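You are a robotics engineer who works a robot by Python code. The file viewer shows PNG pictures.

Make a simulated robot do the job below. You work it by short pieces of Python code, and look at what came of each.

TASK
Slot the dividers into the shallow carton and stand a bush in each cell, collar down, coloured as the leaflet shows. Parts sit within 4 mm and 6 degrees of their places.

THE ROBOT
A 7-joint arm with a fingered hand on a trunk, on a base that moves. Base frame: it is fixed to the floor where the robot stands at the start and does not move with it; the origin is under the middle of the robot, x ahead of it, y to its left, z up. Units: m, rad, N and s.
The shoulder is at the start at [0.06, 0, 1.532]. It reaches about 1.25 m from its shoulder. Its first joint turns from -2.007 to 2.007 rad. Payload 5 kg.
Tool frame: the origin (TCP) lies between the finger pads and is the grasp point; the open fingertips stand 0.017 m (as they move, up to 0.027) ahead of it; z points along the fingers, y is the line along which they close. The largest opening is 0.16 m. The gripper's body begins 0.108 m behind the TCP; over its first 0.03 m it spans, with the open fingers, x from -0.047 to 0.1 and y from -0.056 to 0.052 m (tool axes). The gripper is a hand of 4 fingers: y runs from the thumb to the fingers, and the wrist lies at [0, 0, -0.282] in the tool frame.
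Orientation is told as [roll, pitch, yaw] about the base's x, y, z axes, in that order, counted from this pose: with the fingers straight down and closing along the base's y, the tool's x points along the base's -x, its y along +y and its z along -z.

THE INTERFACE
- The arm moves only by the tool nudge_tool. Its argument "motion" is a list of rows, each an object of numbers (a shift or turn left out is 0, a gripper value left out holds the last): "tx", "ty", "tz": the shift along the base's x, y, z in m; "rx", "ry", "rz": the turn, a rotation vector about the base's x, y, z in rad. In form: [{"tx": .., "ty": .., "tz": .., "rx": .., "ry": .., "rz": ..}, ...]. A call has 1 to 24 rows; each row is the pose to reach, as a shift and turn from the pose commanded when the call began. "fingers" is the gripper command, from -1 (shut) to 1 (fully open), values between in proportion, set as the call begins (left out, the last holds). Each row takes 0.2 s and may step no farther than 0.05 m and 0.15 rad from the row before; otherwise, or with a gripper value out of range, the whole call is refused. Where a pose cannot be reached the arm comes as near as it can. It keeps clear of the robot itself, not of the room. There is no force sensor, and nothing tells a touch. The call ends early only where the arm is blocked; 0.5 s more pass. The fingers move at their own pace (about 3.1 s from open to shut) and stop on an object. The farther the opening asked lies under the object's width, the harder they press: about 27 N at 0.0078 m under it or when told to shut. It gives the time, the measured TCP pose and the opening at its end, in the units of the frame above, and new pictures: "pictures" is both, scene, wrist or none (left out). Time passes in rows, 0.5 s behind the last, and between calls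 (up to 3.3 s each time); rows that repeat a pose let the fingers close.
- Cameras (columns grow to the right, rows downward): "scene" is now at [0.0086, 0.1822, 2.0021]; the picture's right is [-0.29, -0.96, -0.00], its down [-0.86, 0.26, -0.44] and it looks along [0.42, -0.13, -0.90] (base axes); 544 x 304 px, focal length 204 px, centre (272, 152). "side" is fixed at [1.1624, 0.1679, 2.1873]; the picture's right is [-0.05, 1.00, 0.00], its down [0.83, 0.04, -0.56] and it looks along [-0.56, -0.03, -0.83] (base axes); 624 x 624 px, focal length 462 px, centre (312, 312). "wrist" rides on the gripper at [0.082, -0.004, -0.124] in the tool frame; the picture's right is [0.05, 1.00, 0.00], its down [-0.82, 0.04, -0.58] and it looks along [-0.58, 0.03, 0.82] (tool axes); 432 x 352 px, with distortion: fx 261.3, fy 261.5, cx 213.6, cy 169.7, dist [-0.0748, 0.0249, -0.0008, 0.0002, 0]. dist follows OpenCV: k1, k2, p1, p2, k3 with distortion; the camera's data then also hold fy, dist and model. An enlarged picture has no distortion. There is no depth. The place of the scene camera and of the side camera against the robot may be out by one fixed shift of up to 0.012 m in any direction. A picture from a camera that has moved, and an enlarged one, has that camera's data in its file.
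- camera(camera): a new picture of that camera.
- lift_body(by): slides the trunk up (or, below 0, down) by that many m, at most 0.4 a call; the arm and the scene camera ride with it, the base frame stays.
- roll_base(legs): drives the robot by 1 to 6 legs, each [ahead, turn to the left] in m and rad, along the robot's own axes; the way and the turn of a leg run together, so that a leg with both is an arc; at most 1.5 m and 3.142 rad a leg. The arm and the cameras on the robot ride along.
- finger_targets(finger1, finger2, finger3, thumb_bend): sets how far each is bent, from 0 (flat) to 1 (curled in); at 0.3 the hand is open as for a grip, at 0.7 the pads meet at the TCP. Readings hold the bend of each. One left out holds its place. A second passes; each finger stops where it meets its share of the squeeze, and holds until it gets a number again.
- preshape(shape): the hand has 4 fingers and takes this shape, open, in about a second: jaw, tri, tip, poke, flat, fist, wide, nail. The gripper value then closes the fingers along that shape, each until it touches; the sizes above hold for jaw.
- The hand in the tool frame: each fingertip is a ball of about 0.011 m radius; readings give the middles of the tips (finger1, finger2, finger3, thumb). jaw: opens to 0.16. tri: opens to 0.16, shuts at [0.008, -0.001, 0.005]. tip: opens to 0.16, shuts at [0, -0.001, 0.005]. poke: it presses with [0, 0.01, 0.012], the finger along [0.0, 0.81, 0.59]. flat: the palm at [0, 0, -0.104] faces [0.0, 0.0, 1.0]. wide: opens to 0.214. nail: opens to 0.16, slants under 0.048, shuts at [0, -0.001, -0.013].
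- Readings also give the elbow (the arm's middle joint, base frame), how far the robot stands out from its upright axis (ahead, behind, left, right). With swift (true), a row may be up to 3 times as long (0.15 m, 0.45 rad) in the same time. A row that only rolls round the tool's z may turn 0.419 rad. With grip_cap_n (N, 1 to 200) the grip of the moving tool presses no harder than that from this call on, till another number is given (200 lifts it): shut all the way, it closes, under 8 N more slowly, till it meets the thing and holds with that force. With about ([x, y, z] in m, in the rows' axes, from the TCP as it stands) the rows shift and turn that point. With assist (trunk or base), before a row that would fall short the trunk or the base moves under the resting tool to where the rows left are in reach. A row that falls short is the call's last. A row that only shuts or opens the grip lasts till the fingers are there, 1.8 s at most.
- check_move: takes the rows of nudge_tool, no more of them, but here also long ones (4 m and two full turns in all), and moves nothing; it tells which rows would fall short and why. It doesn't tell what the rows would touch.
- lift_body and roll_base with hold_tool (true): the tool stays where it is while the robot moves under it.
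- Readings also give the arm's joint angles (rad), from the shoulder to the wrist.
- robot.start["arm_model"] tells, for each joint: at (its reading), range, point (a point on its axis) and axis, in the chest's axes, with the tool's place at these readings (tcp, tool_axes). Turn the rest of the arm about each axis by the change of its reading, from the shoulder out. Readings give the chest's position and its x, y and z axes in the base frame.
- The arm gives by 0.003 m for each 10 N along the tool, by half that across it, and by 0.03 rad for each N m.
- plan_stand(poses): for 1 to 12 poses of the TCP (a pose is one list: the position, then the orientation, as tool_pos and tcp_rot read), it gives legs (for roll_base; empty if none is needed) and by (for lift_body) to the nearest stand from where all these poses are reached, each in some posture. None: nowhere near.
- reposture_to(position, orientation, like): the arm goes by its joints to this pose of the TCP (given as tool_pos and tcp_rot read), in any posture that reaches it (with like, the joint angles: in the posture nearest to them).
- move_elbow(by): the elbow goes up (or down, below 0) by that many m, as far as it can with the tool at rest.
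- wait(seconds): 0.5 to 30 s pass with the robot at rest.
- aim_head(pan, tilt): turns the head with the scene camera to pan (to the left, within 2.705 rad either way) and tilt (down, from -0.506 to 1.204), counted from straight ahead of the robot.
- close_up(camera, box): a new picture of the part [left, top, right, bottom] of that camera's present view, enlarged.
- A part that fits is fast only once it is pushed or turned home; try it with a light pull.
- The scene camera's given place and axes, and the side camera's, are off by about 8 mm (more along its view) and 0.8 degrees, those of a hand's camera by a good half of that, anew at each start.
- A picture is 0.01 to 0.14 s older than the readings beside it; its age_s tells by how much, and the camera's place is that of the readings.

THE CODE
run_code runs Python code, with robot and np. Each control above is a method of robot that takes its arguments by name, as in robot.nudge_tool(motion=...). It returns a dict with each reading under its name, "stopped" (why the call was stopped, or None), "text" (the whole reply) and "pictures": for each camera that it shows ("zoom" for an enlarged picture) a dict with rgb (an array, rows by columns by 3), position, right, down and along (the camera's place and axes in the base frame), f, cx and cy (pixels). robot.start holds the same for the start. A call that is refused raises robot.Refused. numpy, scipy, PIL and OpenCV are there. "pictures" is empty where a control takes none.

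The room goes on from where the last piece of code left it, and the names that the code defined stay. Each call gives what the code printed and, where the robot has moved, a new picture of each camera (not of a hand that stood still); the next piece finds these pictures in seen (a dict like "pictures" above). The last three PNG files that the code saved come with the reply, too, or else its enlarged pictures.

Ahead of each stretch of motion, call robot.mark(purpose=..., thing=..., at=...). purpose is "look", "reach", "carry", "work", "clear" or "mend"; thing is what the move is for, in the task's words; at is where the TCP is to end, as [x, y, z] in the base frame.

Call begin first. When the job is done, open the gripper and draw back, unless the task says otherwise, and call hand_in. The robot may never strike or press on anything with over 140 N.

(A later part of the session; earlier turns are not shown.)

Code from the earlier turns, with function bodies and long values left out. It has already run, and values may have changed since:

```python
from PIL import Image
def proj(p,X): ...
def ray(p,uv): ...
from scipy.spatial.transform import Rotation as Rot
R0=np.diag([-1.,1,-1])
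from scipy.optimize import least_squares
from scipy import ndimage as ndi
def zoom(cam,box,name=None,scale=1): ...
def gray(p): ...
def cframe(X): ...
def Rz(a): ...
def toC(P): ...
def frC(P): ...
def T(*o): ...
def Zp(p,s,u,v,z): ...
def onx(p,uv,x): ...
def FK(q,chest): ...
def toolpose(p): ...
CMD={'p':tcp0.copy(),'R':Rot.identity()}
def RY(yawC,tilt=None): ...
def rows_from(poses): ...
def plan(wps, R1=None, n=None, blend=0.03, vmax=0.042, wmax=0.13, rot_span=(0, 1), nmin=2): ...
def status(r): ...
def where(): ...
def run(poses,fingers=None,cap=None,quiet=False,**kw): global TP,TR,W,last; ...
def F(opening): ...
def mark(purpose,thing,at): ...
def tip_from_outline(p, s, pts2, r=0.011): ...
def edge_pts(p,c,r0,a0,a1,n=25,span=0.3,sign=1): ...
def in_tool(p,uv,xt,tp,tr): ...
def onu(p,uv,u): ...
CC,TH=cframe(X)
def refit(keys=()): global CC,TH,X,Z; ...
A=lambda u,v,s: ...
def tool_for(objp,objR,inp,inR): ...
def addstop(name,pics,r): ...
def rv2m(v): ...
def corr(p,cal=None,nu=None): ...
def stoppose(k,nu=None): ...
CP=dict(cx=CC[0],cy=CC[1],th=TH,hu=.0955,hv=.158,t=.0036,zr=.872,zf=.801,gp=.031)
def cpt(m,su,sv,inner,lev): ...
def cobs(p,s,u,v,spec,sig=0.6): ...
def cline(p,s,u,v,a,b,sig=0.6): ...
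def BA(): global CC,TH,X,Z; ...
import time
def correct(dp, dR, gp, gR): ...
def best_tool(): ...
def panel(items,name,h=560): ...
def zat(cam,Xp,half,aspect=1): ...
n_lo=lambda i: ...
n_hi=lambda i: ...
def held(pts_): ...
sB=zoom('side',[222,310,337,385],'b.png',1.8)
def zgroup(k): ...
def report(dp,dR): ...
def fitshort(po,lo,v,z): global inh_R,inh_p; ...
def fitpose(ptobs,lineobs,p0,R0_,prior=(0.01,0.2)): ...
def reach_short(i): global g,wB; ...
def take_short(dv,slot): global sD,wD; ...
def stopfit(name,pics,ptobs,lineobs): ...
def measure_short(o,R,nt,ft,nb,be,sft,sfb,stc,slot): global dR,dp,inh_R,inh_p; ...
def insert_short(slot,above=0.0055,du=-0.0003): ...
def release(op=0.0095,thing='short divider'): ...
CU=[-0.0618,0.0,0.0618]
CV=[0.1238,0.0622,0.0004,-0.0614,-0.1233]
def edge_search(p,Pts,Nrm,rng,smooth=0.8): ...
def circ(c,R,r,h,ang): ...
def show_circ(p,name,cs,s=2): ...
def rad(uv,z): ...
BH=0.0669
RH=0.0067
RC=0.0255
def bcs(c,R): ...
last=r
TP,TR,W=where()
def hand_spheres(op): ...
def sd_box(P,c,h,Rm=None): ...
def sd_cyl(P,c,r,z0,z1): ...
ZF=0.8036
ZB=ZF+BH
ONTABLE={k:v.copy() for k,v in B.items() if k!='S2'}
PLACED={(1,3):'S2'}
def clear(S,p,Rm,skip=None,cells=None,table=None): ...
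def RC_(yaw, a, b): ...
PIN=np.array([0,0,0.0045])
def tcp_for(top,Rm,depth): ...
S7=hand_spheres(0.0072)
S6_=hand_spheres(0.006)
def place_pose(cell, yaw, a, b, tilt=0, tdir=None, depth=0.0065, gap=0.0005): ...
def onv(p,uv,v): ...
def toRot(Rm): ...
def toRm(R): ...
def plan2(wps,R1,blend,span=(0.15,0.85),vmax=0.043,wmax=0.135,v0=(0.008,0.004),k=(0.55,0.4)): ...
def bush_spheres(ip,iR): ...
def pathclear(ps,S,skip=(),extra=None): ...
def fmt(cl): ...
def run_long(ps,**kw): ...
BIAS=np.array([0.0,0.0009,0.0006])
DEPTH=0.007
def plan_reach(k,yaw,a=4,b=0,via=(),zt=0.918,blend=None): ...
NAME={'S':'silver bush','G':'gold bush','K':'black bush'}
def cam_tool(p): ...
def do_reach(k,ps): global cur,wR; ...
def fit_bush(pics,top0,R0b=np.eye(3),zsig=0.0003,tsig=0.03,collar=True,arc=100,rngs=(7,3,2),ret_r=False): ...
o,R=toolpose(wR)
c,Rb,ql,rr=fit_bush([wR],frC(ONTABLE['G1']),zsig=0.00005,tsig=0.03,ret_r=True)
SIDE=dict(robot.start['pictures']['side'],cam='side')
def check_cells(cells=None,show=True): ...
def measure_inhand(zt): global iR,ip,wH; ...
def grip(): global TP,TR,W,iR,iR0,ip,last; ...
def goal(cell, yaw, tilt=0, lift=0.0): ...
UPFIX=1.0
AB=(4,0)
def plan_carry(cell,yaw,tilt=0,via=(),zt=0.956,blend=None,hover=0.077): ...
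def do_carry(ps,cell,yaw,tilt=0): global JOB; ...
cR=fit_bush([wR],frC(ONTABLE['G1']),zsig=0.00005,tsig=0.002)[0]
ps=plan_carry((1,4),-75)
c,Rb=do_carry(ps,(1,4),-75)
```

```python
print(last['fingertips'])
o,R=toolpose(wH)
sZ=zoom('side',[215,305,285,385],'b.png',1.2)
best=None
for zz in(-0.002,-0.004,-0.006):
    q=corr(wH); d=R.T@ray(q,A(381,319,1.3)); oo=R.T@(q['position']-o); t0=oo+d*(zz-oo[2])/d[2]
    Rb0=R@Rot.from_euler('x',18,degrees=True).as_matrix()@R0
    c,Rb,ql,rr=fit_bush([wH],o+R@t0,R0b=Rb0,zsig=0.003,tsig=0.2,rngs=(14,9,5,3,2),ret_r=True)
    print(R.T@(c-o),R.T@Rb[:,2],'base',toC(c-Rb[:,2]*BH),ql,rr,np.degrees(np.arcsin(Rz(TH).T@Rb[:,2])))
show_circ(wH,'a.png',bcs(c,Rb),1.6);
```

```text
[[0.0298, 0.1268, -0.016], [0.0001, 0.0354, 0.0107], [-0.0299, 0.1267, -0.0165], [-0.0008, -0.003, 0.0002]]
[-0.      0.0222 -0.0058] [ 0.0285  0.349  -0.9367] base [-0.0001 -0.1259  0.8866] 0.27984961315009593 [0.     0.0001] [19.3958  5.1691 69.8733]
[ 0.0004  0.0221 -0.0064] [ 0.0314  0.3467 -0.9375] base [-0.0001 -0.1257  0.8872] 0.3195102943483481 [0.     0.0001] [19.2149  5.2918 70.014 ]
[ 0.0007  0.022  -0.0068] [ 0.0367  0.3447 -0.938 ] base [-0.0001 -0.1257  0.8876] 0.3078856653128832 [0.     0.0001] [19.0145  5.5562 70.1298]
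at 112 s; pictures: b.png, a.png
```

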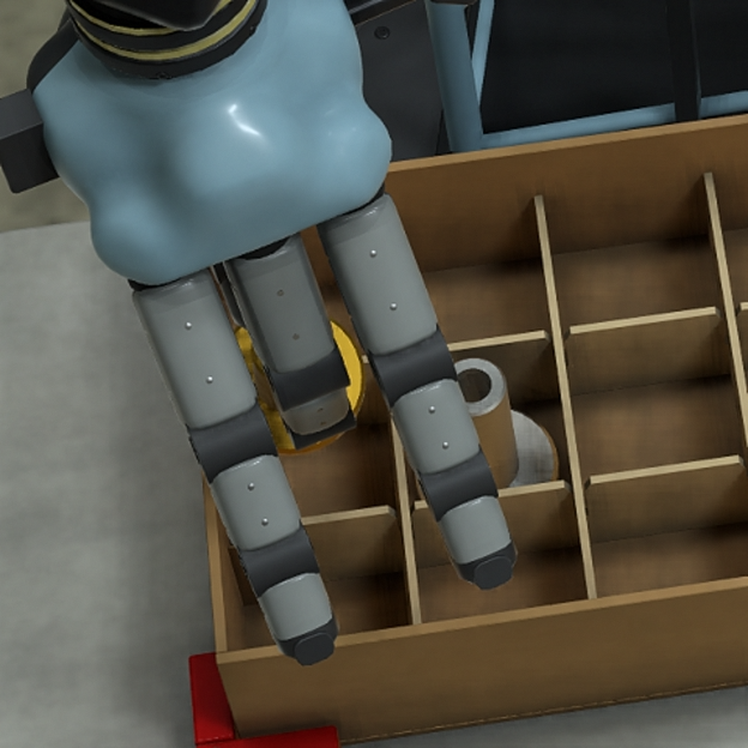

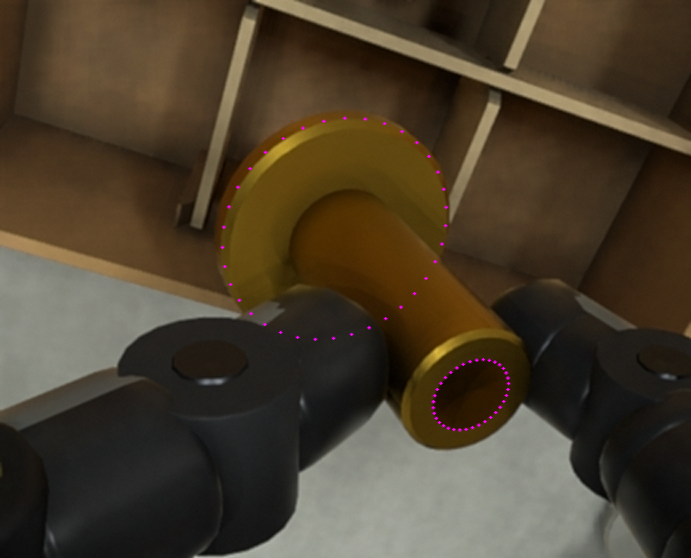

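```python
c,Rb,ql=fit_bush([wH],o+R@[0,0.0222,-0.0055],R0b=Rb,zsig=0.002,tsig=0.2); ip=R.T@(c-o); iR=R.T@Rb; print(ip,iR[:,2])
for n,uv,xo in[('t DIP',(210,361),.014),('f DIP',(668,361),.0135)]: print(n,in_tool(wH,np.array(uv)/1.6,xo,o,R))
def hand_custom(ft,fd,fp,tt,td,tp):
    S=hand_spheres(0); L=[]
    def link(a,b,ra,rb,n):
        for t in np.linspace(0,1,n): L.append(np.r_[0,np.array(a)*(1-t)+np.array(b)*t,ra*(1-t)+rb*t])
    link(ft,fd,.0105,.0115,7); link(fd,fp,.013,.014,8); link(tt,td,.0125,.0135,7); link(td,tp,.0135,.015,8); link(tp,(-.04,-.11),.015,.015,7)
    return np.vstack([L,S[144:]])
Sg=hand_custom((.0354,.0107),(.047,-.015),(.059,-.052),(-.003,.0002),(-.018,-.02),(-.047,-.048))
So=hand_custom((.041,.0115),(.052,-.015),(.061,-.052),(-.010,.001),(-.024,-.02),(-.051,-.049))
for cell,yaws in[((1,4),(-90,-75,-65)),((1,2),(-45,-60))]:
  for yaw in yaws:
    for UPFIX in(1.0,0.7):
        AB=(4,0); Rn=RC_(yaw,*AB); pC,Rm=goal(cell,yaw,0,0.0005)
        print(cell,yaw,UPFIX,'tilt left',np.degrees(np.arccos((Rm@iR[:,2])[2])).round(1),clear(Sg,pC,Rm),clear(So,pC,Rm))
UPFIX=1.0
```

```text
[ 0.0005  0.0221 -0.0065] [ 0.0323  0.3464 -0.9375]
t DIP [ 0.014  -0.0176 -0.0199]
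f DIP [ 0.0135  0.0488 -0.0136]
(1, 4) -90 1.0 tilt left 0.2 (np.float64(-0.0014696624332729957), 'div', 16) (np.float64(-0.0074323697495265), 'div', 15)
(1, 4) -90 0.7 tilt left 5.1 (np.float64(0.0025335423710177614), 'div', 0) (np.float64(-0.001592316013419028), 'div', 15)
(1, 4) -75 1.0 tilt left 0.2 (np.float64(-0.0014810196735636164), 'wall', 28) (np.float64(-0.006969462616855341), 'div', 15)
(1, 4) -75 0.7 tilt left 5.1 (np.float64(0.0030055987806177423), 'div', 0) (np.float64(-0.0011931591628827967), 'div', 15)
(1, 4) -65 1.0 tilt left 0.2 (np.float64(-0.009517141637310052), 'wall', 26) (np.float64(-0.011399851110123467), 'wall', 26)
(1, 4) -65 0.7 tilt left 5.1 (np.float64(-0.0022668781432809357), 'wall', 25) (np.float64(-0.004447813434012687), 'wall', 24)
(1, 2) -45 1.0 tilt left 0.2 (np.float64(0.002680384279958075), 'div', 17) (np.float64(-0.0022784417077494207), 'div', 16)
(1, 2) -45 0.7 tilt left 5.1 (np.float64(0.0065068785207691975), 'div', 0) (np.float64(0.0030628013844274642), 'div', 16)
(1, 2) -60 1.0 tilt left 0.2 (np.float64(0.00037704237343294186), 'div', 16) (np.float64(-0.0050860103321975665), 'div', 15)
(1, 2) -60 0.7 tilt left 5.1 (np.float64(0.0044559661094114664), 'div', 0) (np.float64(0.00028656528965567696), 'div', 15)
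at 112 s; pictures: none, as the robot has not moved
```

```python
UPFIX=0.87
pC,Rm=goal((1,4),-82,0,0.077); o,R=best_tool(); bias=toC(o)-toC(CMD['p']); print(bias,pC)
mark('mend','gold bush',frC(goal((1,4),-82,0,0.0045)[0]))
# turn about the collar
b0=o-R@iR[:,2]*BH+R@ip; R1=toRot(Rm); b1=frC(pC)+Rz(TH)@Rm@(ip-iR[:,2]*BH); rv=(R1*CMD['R'].inv()).as_rotvec(); ps=[]
for f in(0.1,0.3,0.55,0.78,0.93,1):
    Rf=Rot.from_rotvec(rv*f)*CMD['R']; ps.append((b0+(b1-b0)*f-Rf.as_matrix()@R0@(ip-iR[:,2]*BH)-Rz(TH)@bias,Rf))
print(fmt(pathclear(ps,np.vstack([Sg,bush_spheres(ip,iR)]),skip=(cur,))))
run(ps,quiet=True); print(last['fingertips'])
c,Rb,ql=measure_inhand(0); o,R=best_tool(); base=o+R@(ip-iR[:,2]*BH); print(ip,toC(base),np.degrees(Rz(TH).T@R@iR[:,2])[:2],ql)
sZ=zoom('side',[205,305,285,385]); 
a=show_circ(wH,None,bcs(c,Rb),1.5); b=show_circ(sZ,None,bcs(o+R@ip,R@iR),a.shape[0]/624); Image.fromarray(np.hstack([a,b[:a.shape[0]]])).save('a.png')
```

```text
[ 0.     -0.0006 -0.0002] [-0.0162 -0.1254  0.9355]
12wa 11wa 10wa 9wa 9wa 9wa
[[0.0298, 0.1253, -0.0162], [-0.0001, 0.036, 0.0109], [-0.0299, 0.1267, -0.0165], [-0.0008, -0.003, 0.0002]]
[ 0.0005  0.0222 -0.0064] [-0.0027 -0.1204  0.8836] [ 3.6828 -0.409 ] 0.22246178228382285
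at 113 s; pictures: scene, wrist, side, a.png
```

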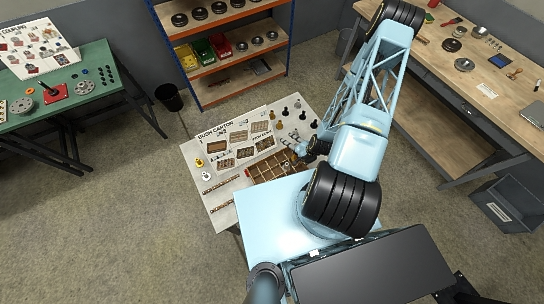

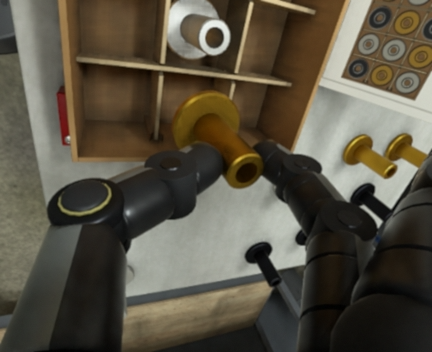

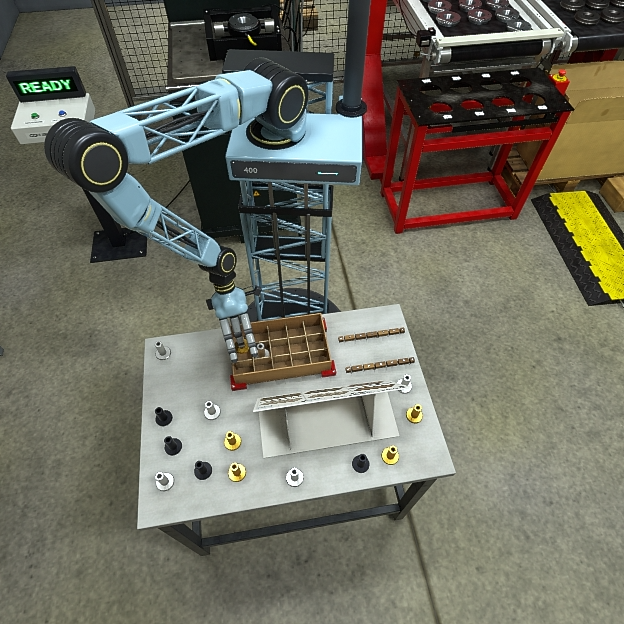

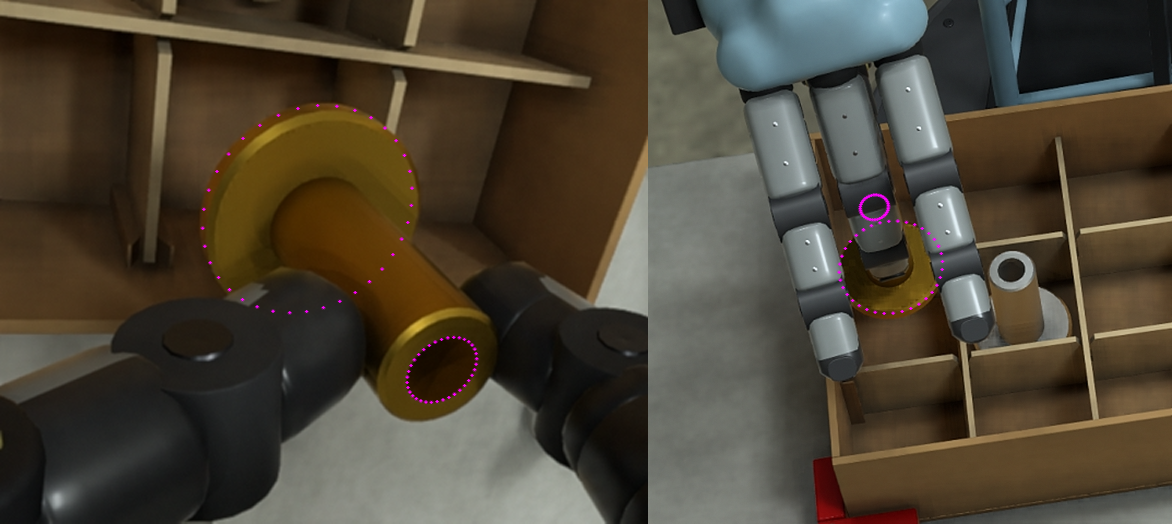

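```python
print(toC(best_tool()[0]),toC(CMD['p']))
run(plan([CMD['p']+Rz(TH)@[0.001,-0.0012,-0.028]],n=4),quiet=True)
c,Rb,ql=measure_inhand(0); o,R=best_tool(); base=o+R@(ip-iR[:,2]*BH); print(toC(o),toC(CMD['p']),ip,'base',toC(base),np.degrees(Rz(TH).T@R@iR[:,2])[:2],ql)
sZ=zoom('side',[215,320,275,380]); 
a=show_circ(wH,None,bcs(c,Rb),1.5); b=show_circ(sZ,None,bcs(o+R@ip,R@iR),a.shape[0]/624); Image.fromarray(np.hstack([a,b[:a.shape[0]]])).save('a.png')
```

```text
[-0.0173 -0.1236  0.9374] [-0.0162 -0.1248  0.9357]
[-0.0163 -0.1255  0.9082] [-0.0152 -0.126   0.9077] [ 0.0005  0.0222 -0.0064] base [-0.0024 -0.1218  0.8545] [ 4.2561 -0.7284] 0.19628886163773848
at 114 s; pictures: scene, wrist, side, a.png
```

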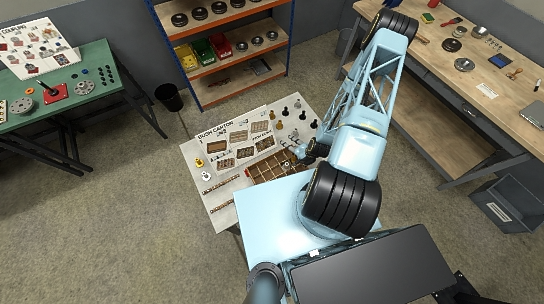

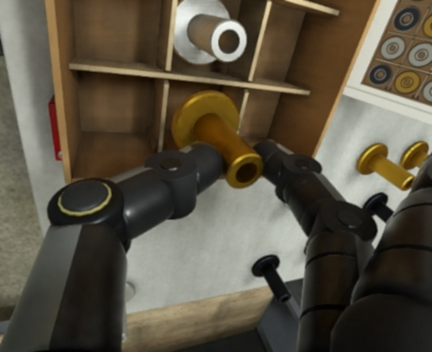

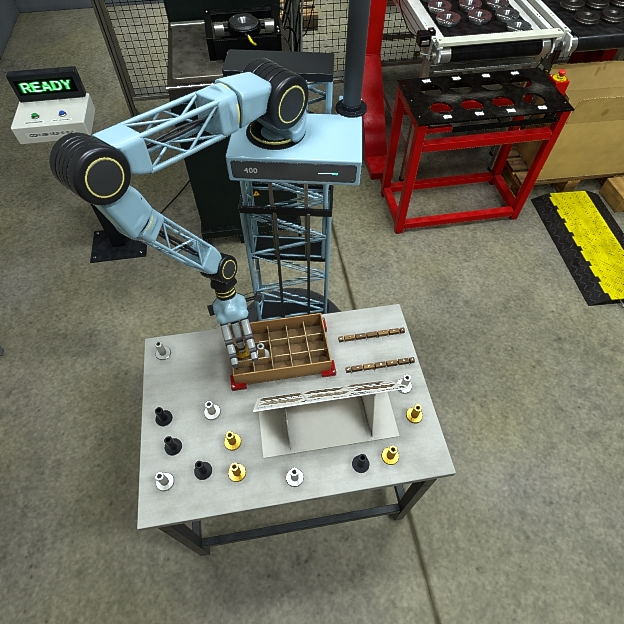

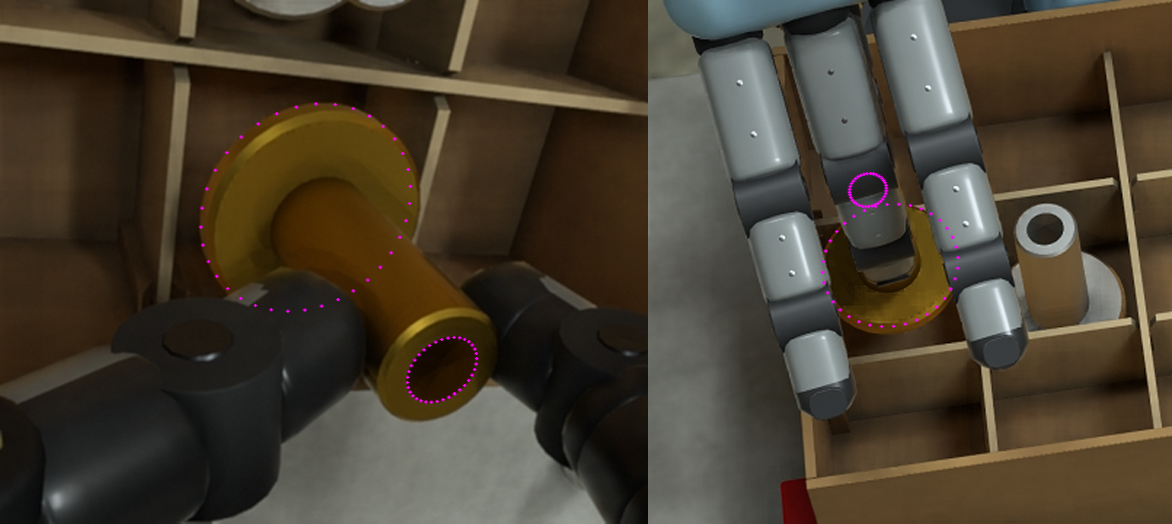

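```python
tp=CMD['p']+Rz(TH)@[0.0012,-0.0012,-0.002]
run(plan([tp,tp+[0,0,-0.043]],n=7,blend=0.002),quiet=True)
o,R=best_tool(); print(toC(o+R@(ip-iR[:,2]*BH)),last['fingertips'])
mark('clear','gold bush',CMD['p']+[0,0,0.05])
last=robot.finger_targets(finger2=0.53,thumb_bend=0.712); print(last['fingertips'],last['bend'])
PLACED[(1,4)]='G1'; ONTABLE.pop('G1')
wX=zoom('wrist',[130,60,290,220]); c,Rb,ql=fit_bush([wX],frC([0,CV[4],ZB]),zsig=0.00005,collar=False,rngs=(12,6,3)); print(toC(c),ql)
show_circ(wX,'a.png',bcs(c,Rb),1.3);
```

```text
[-0.0001 -0.1229  0.8099] [[0.0298, 0.1253, -0.0162], [-0.0001, 0.036, 0.0109], [-0.0299, 0.1267, -0.0165], [-0.0008, -0.003, 0.0002]]
[[0.0298, 0.1253, -0.0162], [-0.0003, 0.0426, 0.011], [-0.0299, 0.1267, -0.0165], [-0.0004, -0.0076, 0.0018]] [0.0, 0.53, 0.0, 0.72]
[ 0.0027 -0.1236  0.8705] 0.21622287992215775
at 117 s; pictures: scene, wrist, side, a.png
```

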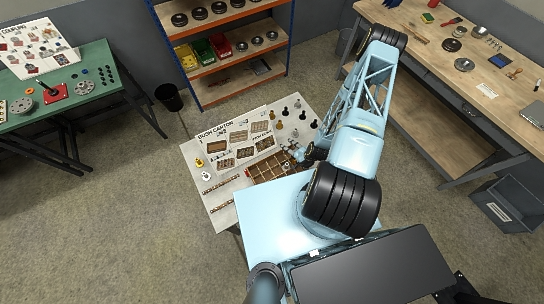

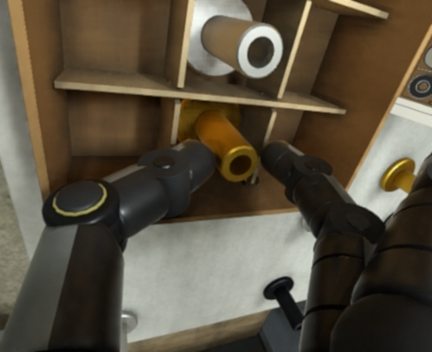

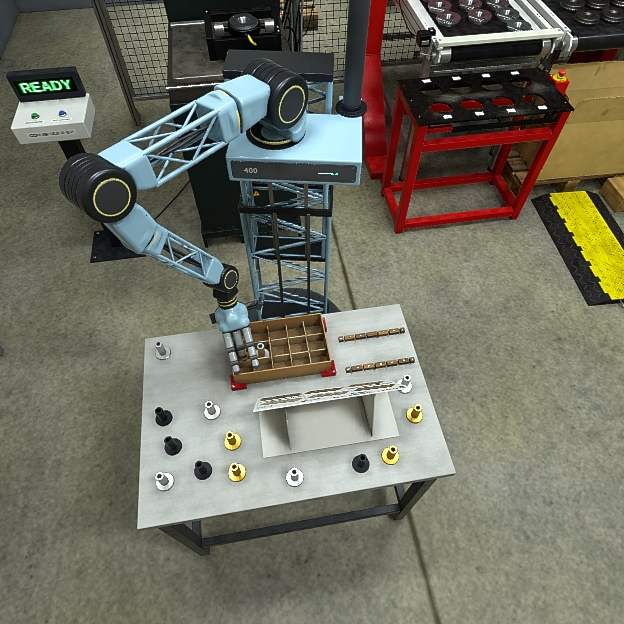

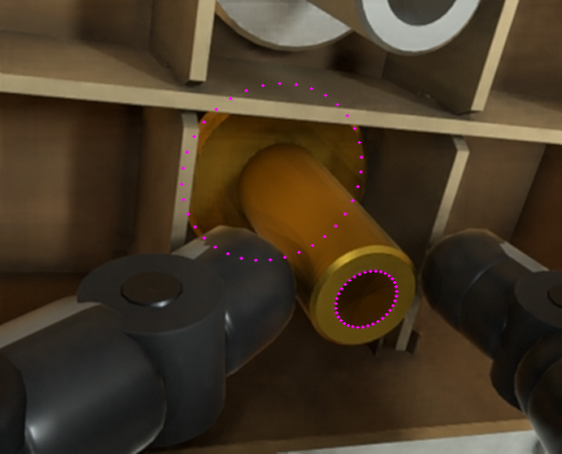

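```python
UPFIX=1.0
run(plan2([CMD['p']+Rz(TH)@[-0.0015,0,0.012],CMD['p']+Rz(TH)@[-0.0015,0,0.06]],CMD['R'],[(0.004,0.004)],span=(0,0),v0=(0.006,0.02)),quiet=True)
Rm=RC_(-20,4,0); gC=tcp_for(ONTABLE['S1'],Rm,DEPTH); g=frC(gC-BIAS)
ps=plan2([np.r_[g[:2],0.93],np.r_[g[:2],0.893]],toRot(Rm),[(0.05,0.025)],span=(0.0,0.02),v0=(0.015,0.008)); print(len(ps),fmt(pathclear(ps,S7,skip=('S1',))))
mark('reach','silver bush',g)
run(ps,fingers=F(0.031)); print(last['shape'])
z,cs=check_cells()
```

```text
12 23 25 45 59 78 80 82 91 103 99 86 77
t 121.6 read [-0.0681 -0.3946  0.8947] rot [0.07, 0.001, -0.127] open 0.0311 q [0.991, 1.286, 0.157, 1.847, -1.03, 0.124, -1.356] chest [0.0, 0.0002, 1.5318]
 tips [[0.0299, 0.1247, -0.0154], [0.0002, 0.0261, 0.0063], [-0.0302, 0.1251, -0.0153], [0.0002, -0.0279, 0.004]] bend [0.01, 0.62, 0.02, 0.62]
 cmd [-0.0666 -0.3956  0.893 ] cam-derived [-0.0671 -0.3957  0.8946] rot err deg (u,v,z) [ 0.0092  0.1029 -0.1685]
tip
cell offsets mm (u,v): {(1, 3): ([-1.5, -1.1], 0.04), (1, 4): ([-0.6, -0.4], 1.65)}
at 122 s; pictures: scene, wrist, side, 274_zoom.png
```

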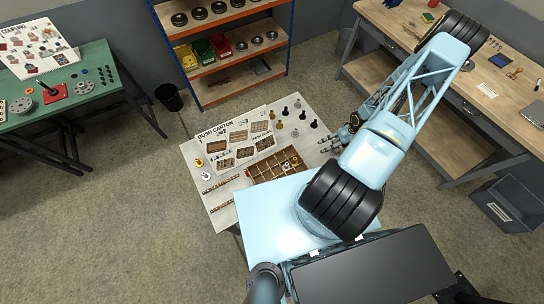

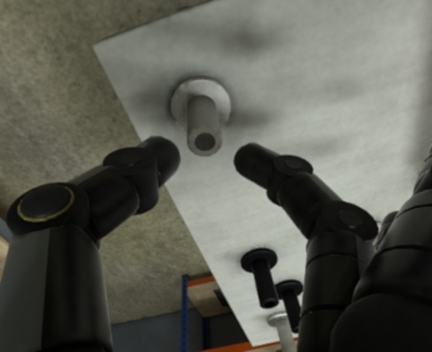

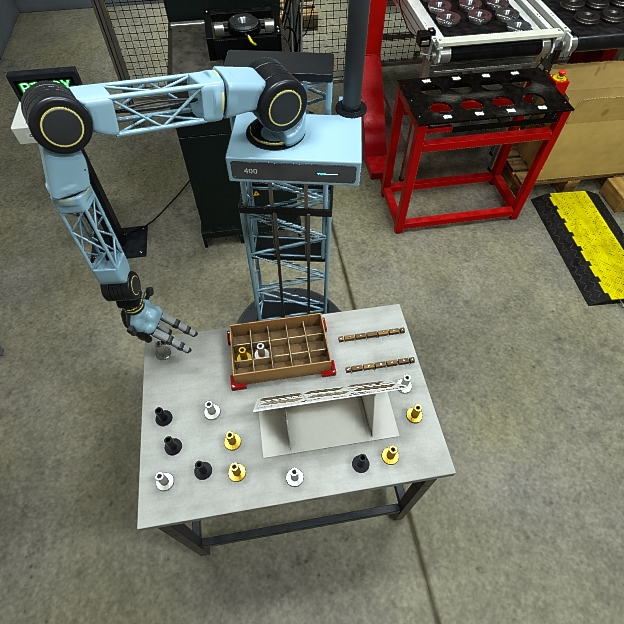

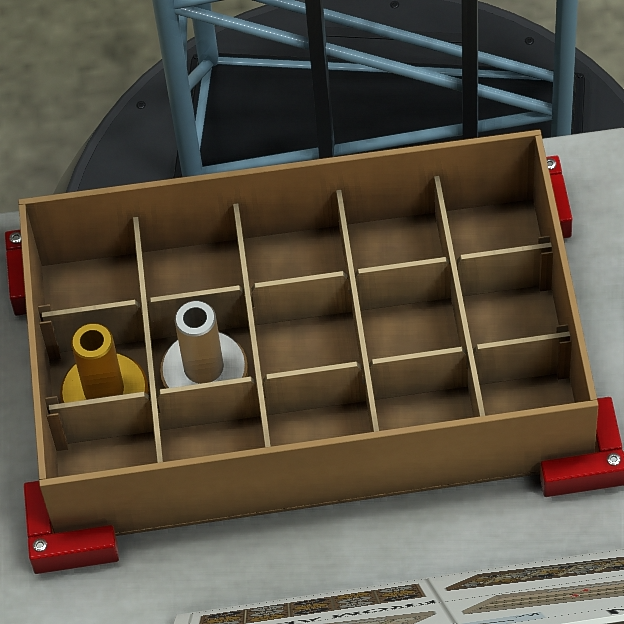

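```python
def fit_carton(z):
    q=corr(z); hu,hv,t=CP['hu'],CP['hv'],CP['t']; x=np.zeros(3)
    segs=[((-hu,-.14),(-hu,.14)),((-hu+t,-.14),(-hu+t,.14)),((hu,-.14),(hu,.14)),((hu-t,-.14),(hu-t,.14)),((-.04,-hv),(.04,-hv)),((-.08,-hv+t),(.08,-hv+t)),((-.04,hv),(.04,hv)),((-.08,hv-t),(.08,hv-t))]
    def W_(x,P): return frC(np.c_[P@Rz(x[2])[:2,:2].T+x[:2],np.full(len(P),CP['zr'])])
    for rng in(3.5,2,1.5):
        obs=[]
        for a,b in segs:
            P=np.linspace(a,b,24); uv=proj(q,W_(x,P)); d=uv[-1]-uv[0]; d/=np.linalg.norm(d); N=np.tile([d[1],-d[0]],(len(P),1)); E,gm=edge_search(z,uv,N,rng); obs.append((P,E,N,np.clip(gm/.05,.05,1)))
        x=least_squares(lambda x:np.concatenate([((proj(q,W_(x,P))-E)*N).sum(1)*w for P,E,N,w in obs]),x,loss='cauchy',f_scale=.6,x_scale=.001).x
    return x
def find_hole(p,top0,R0b=np.eye(3),span=0.007):
    # coarse search: dark bore inside a lighter ring
    q=corr(p); g=np.log(gray(p)+6); a=np.linspace(0,2*np.pi,24,endpoint=False); best=(-9,top0)
    for dx in np.arange(-span,span+1e-6,0.0007):
        for dy in np.arange(-span,span+1e-6,0.0007):
            c=top0+R0b@[dx,dy,0]; uv=proj(q,np.vstack([circ(c,R0b,RH-.0011,0,a),circ(c,R0b,RH+.0012,0,a)])); v=ndi.map_coordinates(g,[uv[:,1]-.5,uv[:,0]-.5],order=1,mode='nearest')
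            d=v[24:]-v[:24]; s=np.percentile(d,25)+0.3*np.median(d)
            if s>best[0]: best=(s,c)
    return best[1],best[0]
ref=fit_carton(sB); now=fit_carton(z); print(ref,now)
CREF=ref; COFF=np.zeros(3)
def check_cells(cells=None):
    global COFF
    z=zoom('side',[226,300,336,390]); out={}; cs=[]; x=fit_carton(z)-CREF; print('carton moved mm,mm,deg',(x*[1000,1000,57.3]).round(2))
    for cell in cells or PLACED:
        cc=Rz(x[2])[:2,:2]@[CU0[cell[0]],CV0[cell[1]]]+x[:2]; t0=frC([cc[0],cc[1],ZB]); t1,s=find_hole(z,t0); c,_,ql=fit_bush([z],t1,zsig=0.00005,collar=False,rngs=(3,3,2)); out[cell]=(np.round((toC(c)-toC(t0))[:2]*1000,1).tolist(),round(ql,1)); cs.append((c,np.eye(3),RH,0))
    print('cell offsets mm (u,v):',out); COFF=x
    return z,cs
CU0=list(CU); CV0=list(CV)
z,cs=check_cells(); show_circ(z,'a.png',cs,1.2);
```

```text
[-0.0001  0.0001  0.0025] [-0.0003 -0.0004 -0.0021]
carton moved mm,mm,deg [-0.23 -0.47 -0.26]
cell offsets mm (u,v): {(1, 3): ([-0.9, -0.6], 0.1), (1, 4): ([4.7, 1.1], 0.1)}
at 122 s; pictures: a.png
```

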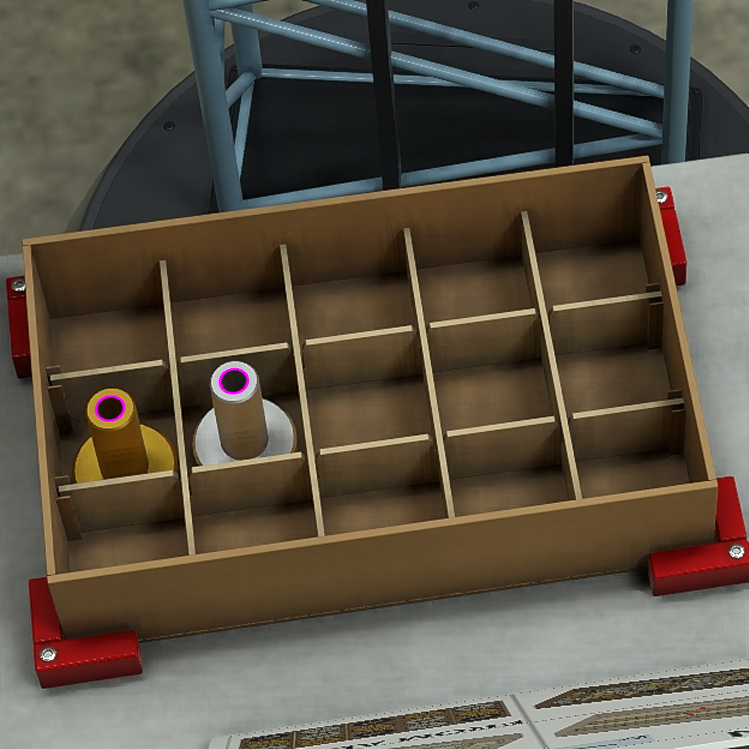

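```python
def measure_inhand(zt=0):
    global ip,iR,wH
    wH=zoom('wrist',[120,50,300,230]); o,R=toolpose(wH)
    t1,s=find_hole(wH,o+R@ip,R,span=0.006)
    base=o+R@(ip-iR[:,2]*BH); ax=(t1-base)/np.linalg.norm(t1-base); cr=np.cross([0,0,1.],ax); Rb=rv2m(cr/max(np.linalg.norm(cr),1e-9)*np.arcsin(np.linalg.norm(cr)))
    c,Rb,ql=fit_bush([wH],t1,R0b=Rb,zsig=0.00005,tsig=0.04,rngs=(6,4,2))
    ip=R.T@(c-o); iR=R.T@Rb; return c,Rb,ql
def look_bush(k,top=None):
    global wR,cR,cur
    cur=k; top=ONTABLE[k] if top is None else top
    wR=zoom('wrist',[120,50,300,230]); o,R=toolpose(wR); t1,s=find_hole(wR,frC(top),span=0.005)
    cR,Rb,ql=fit_bush([wR],t1,zsig=0.00005,collar=False,rngs=(3,2)); pin=R.T@(cR-[0,0,DEPTH]-o)-PIN
    print('tool',toC(best_tool()[0]),'cmd',toC(CMD['p']),'bush',toC(cR),'was',top,'score %.2f fit %.2f'%(s,ql),'pinch offset (tool)',pin); return pin
def grip():
    global last,ip,iR,TP,TR,W
    o,R=toolpose(wR); ip=R.T@(cR-o); iR=R.T
    last=robot.finger_targets(finger1=0.0,finger2=0.70,finger3=0.0,thumb_bend=0.655); TP,TR,W=where()
    tp_=last['fingertips']; gap=tp_[1][1]-tp_[3][1]; c,Rb,ql=measure_inhand(0)
    print('grip: tips',tp_[1],tp_[3],'bend',last['bend'],'in hand',ip,'tilt deg',np.degrees(Rz(TH).T@Rb[:,2])[:2].round(1),'fit',round(ql,2))
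    show_circ(wH,'a.png',bcs(c,Rb),1.3)
    assert 0.036<gap<0.046 and abs(tp_[1][1]+tp_[3][1])<0.012
pin=look_bush('S1'); o,R=best_tool()
gC=tcp_for(toC(cR)+(toC(o)-toC(toolpose(wR)[0]))*[1,1,0],Rm,DEPTH); g=frC(gC)+(CMD['p']-o)*[1,1,0.4]
run(plan([g],n=4),quiet=True); pin=look_bush('S1')
grip()
```

```text
tool [-0.0676 -0.3951  0.8947] cmd [-0.0666 -0.3956  0.893 ] bush [-0.0657 -0.3958  0.8652] was [-0.0665 -0.3944  0.8652] score 0.58 fit 0.37 pinch offset (tool) [-0.0014 -0.0021  0.0319]
tool [-0.0649 -0.3941  0.8616] cmd [-0.0653 -0.396   0.862 ] bush [-0.0649 -0.3947  0.8652] was [-0.0665 -0.3944  0.8652] score 0.69 fit 0.32 pinch offset (tool) [ 0.0009 -0.0006 -0.001 ]
grip: tips [-0.0003, 0.0184, 0.0087] [-0.0007, -0.0233, 0.0045] bend [0.0, 0.65, 0.0, 0.66] in hand [ 0.0018 -0.0002 -0.0035] tilt deg [-1.6  1.3] fit 0.19
at 124 s; pictures: scene, wrist, side, a.png
```

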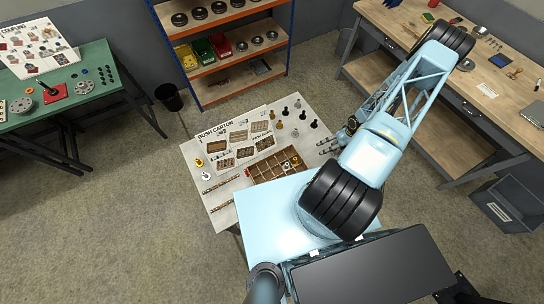

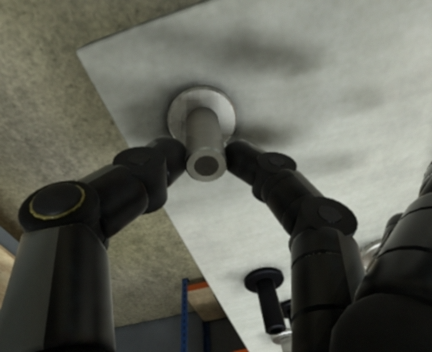

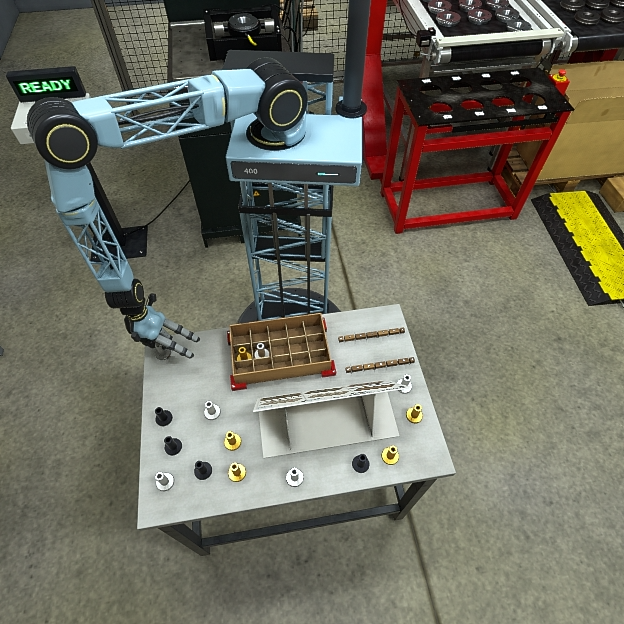

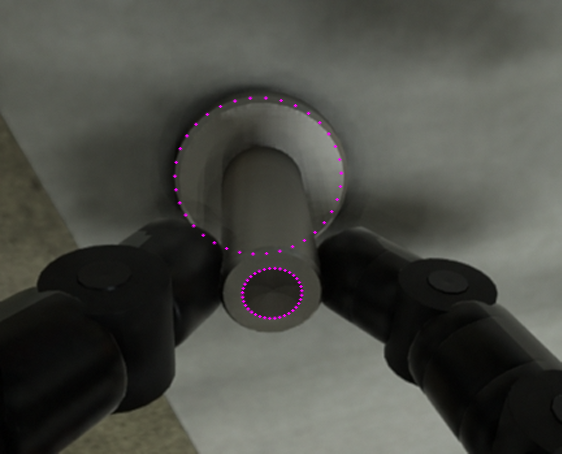

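```python
def set_cells():
    global CU,CV
def goal(cell,yaw,tilt=0,lift=0.0):
    Tm=np.eye(3)
    if tilt:
        d=np.array([-np.sign(CU[cell[0]]),-np.sign(CV[cell[1]]),0.]); d/=np.linalg.norm(d); Tm=rv2m(np.cross([0,0,1],d)*np.radians(tilt))
    ax=iR[:,2]; Rn=RC_(yaw,*AB); w=Rn@ax; cr=np.cross(w,[0,0,1.]); Rm=Tm@rv2m(cr*UPFIX)@Rn
    axw=Rm@ax; base=np.r_[cellxy(cell),ZF+RC*np.hypot(*axw[:2])+lift]
    return base+axw*BH-Rm@ip,Rm
def cellxy(cell): return Rz(COFF[2])[:2,:2]@[CU[cell[0]],CV[cell[1]]]+COFF[:2]
def measure_inhand(zt=0,tsig=0.012):
    global ip,iR,wH
    wH=zoom('wrist',[120,50,300,230]); o,R=toolpose(wH)
    t1,s=find_hole(wH,o+R@ip,R,span=0.006)
    if zt: base=o+R@(ip-iR[:,2]*BH); ax=(t1-base)/np.linalg.norm(t1-base)
    else: ax=R@iR[:,2]
    cr=np.cross([0,0,1.],ax); Rb=rv2m(cr/max(np.linalg.norm(cr),1e-9)*np.arcsin(np.linalg.norm(cr)))
    c,Rb,ql=fit_bush([wH],t1,R0b=Rb,zsig=0.00005,tsig=tsig,rngs=(6,4,2))
    ip=R.T@(c-o); iR=R.T@Rb; assert s>0.1,s
    return c,Rb,ql
def hover_report(cell):
    o,R=best_tool(); base=toC(o+R@(ip-iR[:,2]*BH))
    print('in hand',ip,'base',base,'off mm',((base[:2]-cellxy(cell))*1000).round(1),'tilt',np.degrees(Rz(TH).T@R@iR[:,2])[:2].round(1),'bend',last['bend'],'q',last['joint angles']); return base
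def side_zoom(top):
    u,v=proj(corr(SIDE),top)[0]; return zoom('side',[u-24,v-20,u+24,v+28])
def do_carry(ps,cell,yaw,tilt=0):
    global JOB
    JOB=(cell,yaw,tilt); mark('carry',NAME[cur[0]],frC(goal(cell,yaw,tilt)[0])); run_long(ps,quiet=True)
    c,Rb,ql=measure_inhand(0); hover_report(cell); o,R=best_tool()
    a=show_circ(wH,None,bcs(c,Rb),1.3); b=show_circ(side_zoom(o+R@ip),None,bcs(o+R@ip,R@iR),a.shape[0]/624); Image.fromarray(np.hstack([a,b[:a.shape[0]]])).save('a.png')
UPFIX=0.6
o,R=toolpose(wH); ip_=ip.copy(); axp=(ip-(R.T@(cR-[0,0,BH]-o))); axp/=np.linalg.norm(axp); cr=np.cross([0,0,1.],R@axp); iR=R.T@rv2m(cr)
ps=plan_carry((0,3),-12)
do_carry(ps,(0,3),-12)
```

```text
15 rows; clearance mm: 5ta 17 37 68 90 94 91 52 20 17 17 17 15 11wa 6wa
every row is in reach
in hand [ 0.0025  0.0014 -0.0034] base [-0.0631 -0.0592  0.881 ] off mm [-0.8  2.4] tilt [-0.4 -0.4] bend [0.0, 0.64, 0.0, 0.65] q [0.093, 1.26, -0.129, 2.388, -0.379, -0.515, -1.386]
at 127 s; pictures: scene, wrist, side, a.png
```

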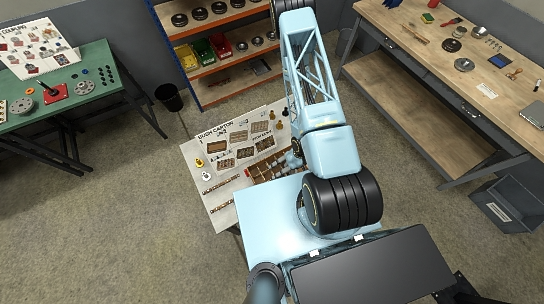

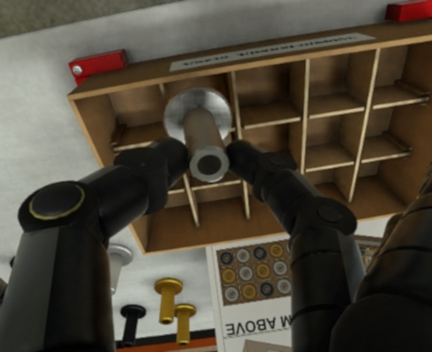

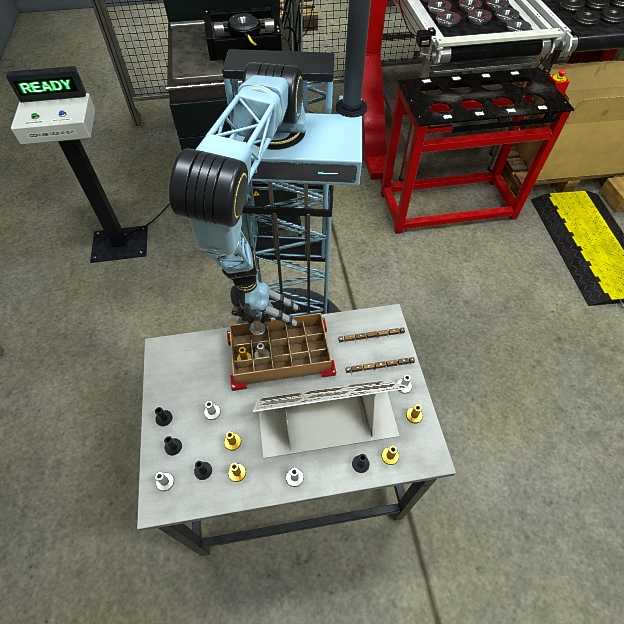

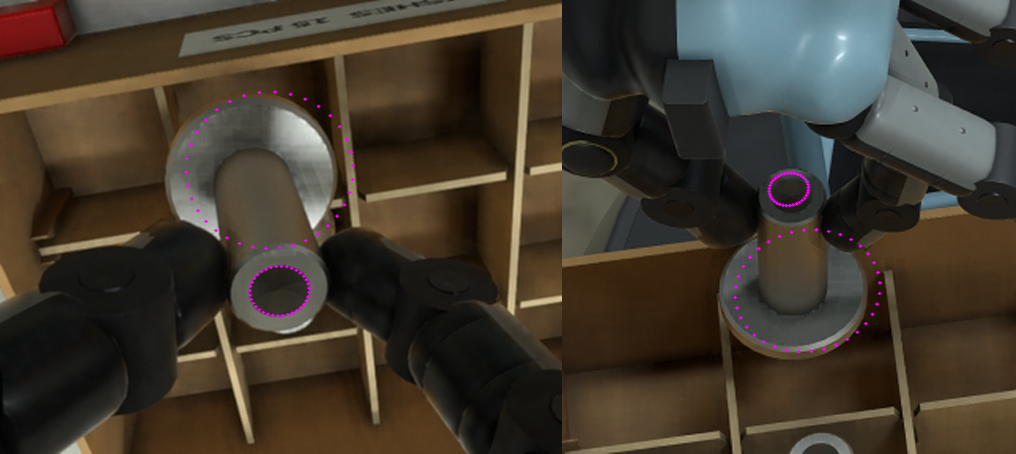

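```python
from scipy.optimize import minimize
def gradimg(p):
    if '_G' not in p:
        L=np.log(p['rgb'].astype(float)+12); p['_G']=[np.stack([ndi.gaussian_filter(L[...,c],1.2,order=o_) for c in range(3)],-1) for o_ in((0,1),(1,0))]
    return p['_G']
def samp(G,uv):
    x=np.clip(uv[:,0]-.5,0,G.shape[1]-1.001); y=np.clip(uv[:,1]-.5,0,G.shape[0]-1.001); i=y.astype(int); j=x.astype(int); fy=(y-i)[:,None]; fx=(x-j)[:,None]
    return (G[i,j]*(1-fx)+G[i,j+1]*fx)*(1-fy)+(G[i+1,j]*(1-fx)+G[i+1,j+1]*fx)*fy
def outline_score(p,q,c,R):
    d=R.T@(q['position']-c); a0=np.arctan2(d[1],d[0]); Gx,Gy=gradimg(p); A_=[];B_=[];Wt=[]
    for r,h,arc,n,w in[(0.0256,-BH+.0008,85,30,1.3),(0.0256,-BH+.0048,112,36,.7),(0.0244,-BH+.006,112,36,.5),(0.0116,-BH+.006,80,12,1)]:
        a=a0+np.radians(np.linspace(-arc,arc,n)); A_.append(circ(c,R,r,h,a)); B_.append(circ(c,R,r,h,a+.01)); Wt.append(np.full(n,w))
    sa=np.arccos(min(1,0.0116/np.hypot(d[0],d[1])))
    for sg in(-1,1):
        hs=np.linspace(-BH+.01,-.028,8); P=np.vstack([circ(c,R,.0116,h,np.array([a0+sg*sa])) for h in hs]); A_.append(P); B_.append(P+R[:,2]*.001); Wt.append(np.full(8,1.))
    P0=proj(q,np.vstack(A_)); t=proj(q,np.vstack(B_))-P0; t/=np.linalg.norm(t,axis=1)[:,None]; Wt=np.concatenate(Wt)
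    gx,gy=samp(Gx,P0),samp(Gy,P0); gn=np.linalg.norm(gx*t[:,1:2]-gy*t[:,0:1],axis=1); gt=np.linalg.norm(gx*t[:,0:1]+gy*t[:,1:2],axis=1)
    return float((np.tanh(np.maximum(gn-gt,0)/0.06)*Wt).sum()/Wt.sum())
def fit_tilt(views,Rb0,span=9):
    V=[(p,corr(p),c,w) for p,c,w in views]
    def sc(t):
        R=rv2m(np.radians([t[0],t[1],0]))@Rb0; return sum(w*outline_score(p,q,c,R) for p,q,c,w in V)
    gs=np.arange(-span,span+.1,0.9); t0=max(((a,b) for a in gs for b in gs),key=sc)
    s=minimize(lambda t:-sc(t),t0,method='Nelder-Mead',options=dict(xatol=.03,fatol=1e-4,initial_simplex=np.array(t0)+np.array([[0,0],[.5,0],[0,.5]])))
    return rv2m(np.radians([s.x[0],s.x[1],0]))@Rb0,-s.fun/sum(v[3] for v in V)
def measure_inhand(zt=0,side=False):
    global ip,iR,wH,sH_
    wH=zoom('wrist',[120,50,300,230]); o,R=toolpose(wH)
    t1,s=find_hole(wH,o+R@ip,R,span=0.007); assert s>0.1,s
    c,_,ql=fit_bush([wH],t1,R0b=R@iR,zsig=0.00005,tsig=0.001,collar=False,rngs=(3,2))
    Rb,sc=fit_tilt([(wH,c,1)],R@iR)
    ip=R.T@(c-o); iR=R.T@Rb
    return c,Rb,sc
def view_hover(c,Rb):
    o,R=best_tool(); a=show_circ(wH,None,bcs(c,Rb),1.2); b=show_circ(side_zoom(o+R@ip),None,bcs(o+R@ip,R@iR),a.shape[0]/624); Image.fromarray(np.hstack([a,b[:a.shape[0]]])).save('a.png')
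t0=time.time(); c,Rb,sc=measure_inhand(); print(sc,time.time()-t0); hover_report((0,3)); view_hover(c,Rb)
print('test on upright bush:',np.degrees(fit_tilt([(wR,cR,1)],np.eye(3))[0][:2,2]))
```

```text
0.8602218386828875 2.373274326324463
in hand [ 0.0025  0.0014 -0.0034] base [-0.0624 -0.065   0.8813] off mm [-0.1 -3.4] tilt [-1.1  4.5] bend [0.0, 0.64, 0.0, 0.65] q [0.093, 1.26, -0.129, 2.388, -0.379, -0.515, -1.386]
test on upright bush: [-0.9945  0.169 ]
at 127 s; pictures: a.png
```

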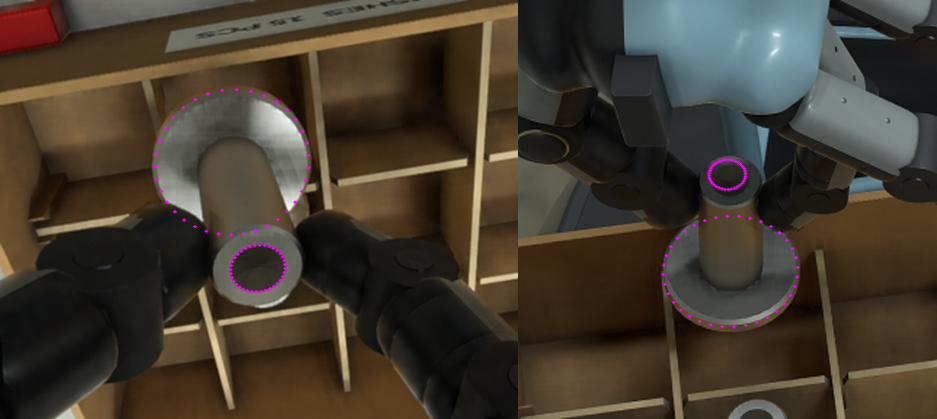

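```python
def place(cell,yaw,tilt=0,keep=1.0,gap=0.0003,dry=False,opn=(0.625,0.627)):
    global last,UPFIX
    w=RC_(yaw,*AB)@iR[:,2]; t=np.degrees(np.arccos(w[2])); UPFIX=max(0,1-keep/max(t,1e-6))
    o,R=best_tool(); bias=o-CMD['p']; bias=0.6*bias+0.4*Rz(TH)@BIAS
    pC,Rm=goal(cell,yaw,tilt,gap); end=frC(pC)-bias; R1=toRot(Rm)
    b0=o+R@(ip-iR[:,2]*BH); h0=b0[2]-ZF; rv=(R1*CMD['R'].inv()).as_rotvec(); L=ip-iR[:,2]*BH; b1=end+R1.as_matrix()@R0@L; b0=CMD['p']+CMD['R'].as_matrix()@R0@L
    nfix=2 if np.linalg.norm(rv)<0.12 else 3
    dz=b0[2]-b1[2]; zs=[0.001,0.002,0.003][:nfix]; rest=np.cumsum([.06,.15,.21,.21,.17,.11,.06,.03]); zs+=list(zs[-1]+(dz-zs[-1])*rest); ps=[]
    for i,zd_ in enumerate(zs):
        f=min(1,(i+1)/nfix); Rf=Rot.from_rotvec(rv*f)*CMD['R']; b=np.r_[b0[:2]+(b1-b0)[:2]*f,b0[2]-zd_]; ps.append((b-Rf.as_matrix()@R0@L,Rf))
    ps_=[(p+bias,R_) for p,R_ in ps]
    print('hand clearance',fmt(pathclear(ps_,hand_spheres(0),skip=(cur,cell))[-4:]),'open',clear(S6_,pC,Rm,cell,None,{k:v for k,v in ONTABLE.items() if k!=cur})[:2])
    if dry: return
    run(ps,quiet=True); o,R=best_tool(); base=toC(o+R@L); print('set down: base',base,'off mm',((base[:2]-cellxy(cell))*1000).round(1),'bend',last['bend'])
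    mark('clear',NAME[cur[0]],CMD['p']+[0,0,0.05])
    last=robot.finger_targets(finger2=opn[0],thumb_bend=opn[1]); PLACED.pop(cell,None); PLACED[cell]=cur; ONTABLE.pop(cur,None)
    wX=zoom('wrist',[120,50,300,230]); t0=frC(np.r_[cellxy(cell),ZB]); t1,s=find_hole(wX,t0); c,Rb,ql=fit_bush([wX],t1,zsig=0.00005,collar=False,rngs=(3,2))
    print('released: top off mm',((toC(c)-toC(t0))[:2]*1000).round(1),'score %.2f'%s,'tips',last['fingertips'][1],last['fingertips'][3])
    show_circ(wX,'b.png',bcs(c,Rb),1.0)
place((0,3),-12,keep=1.5)
```

```text
hand clearance 14 8di 4di 2di open (np.float64(0.0010320006060395587), 'div')
set down: base [-0.0628 -0.0627  0.804 ] off mm [-0.4 -1.2] bend [0.0, 0.64, 0.0, 0.65]
released: top off mm [-1.1 -0.8] score 0.92 tips [-0.0008, 0.0248, 0.0103] [-0.0004, -0.0242, 0.0057]
at 131 s; pictures: scene, wrist, side, b.png
```

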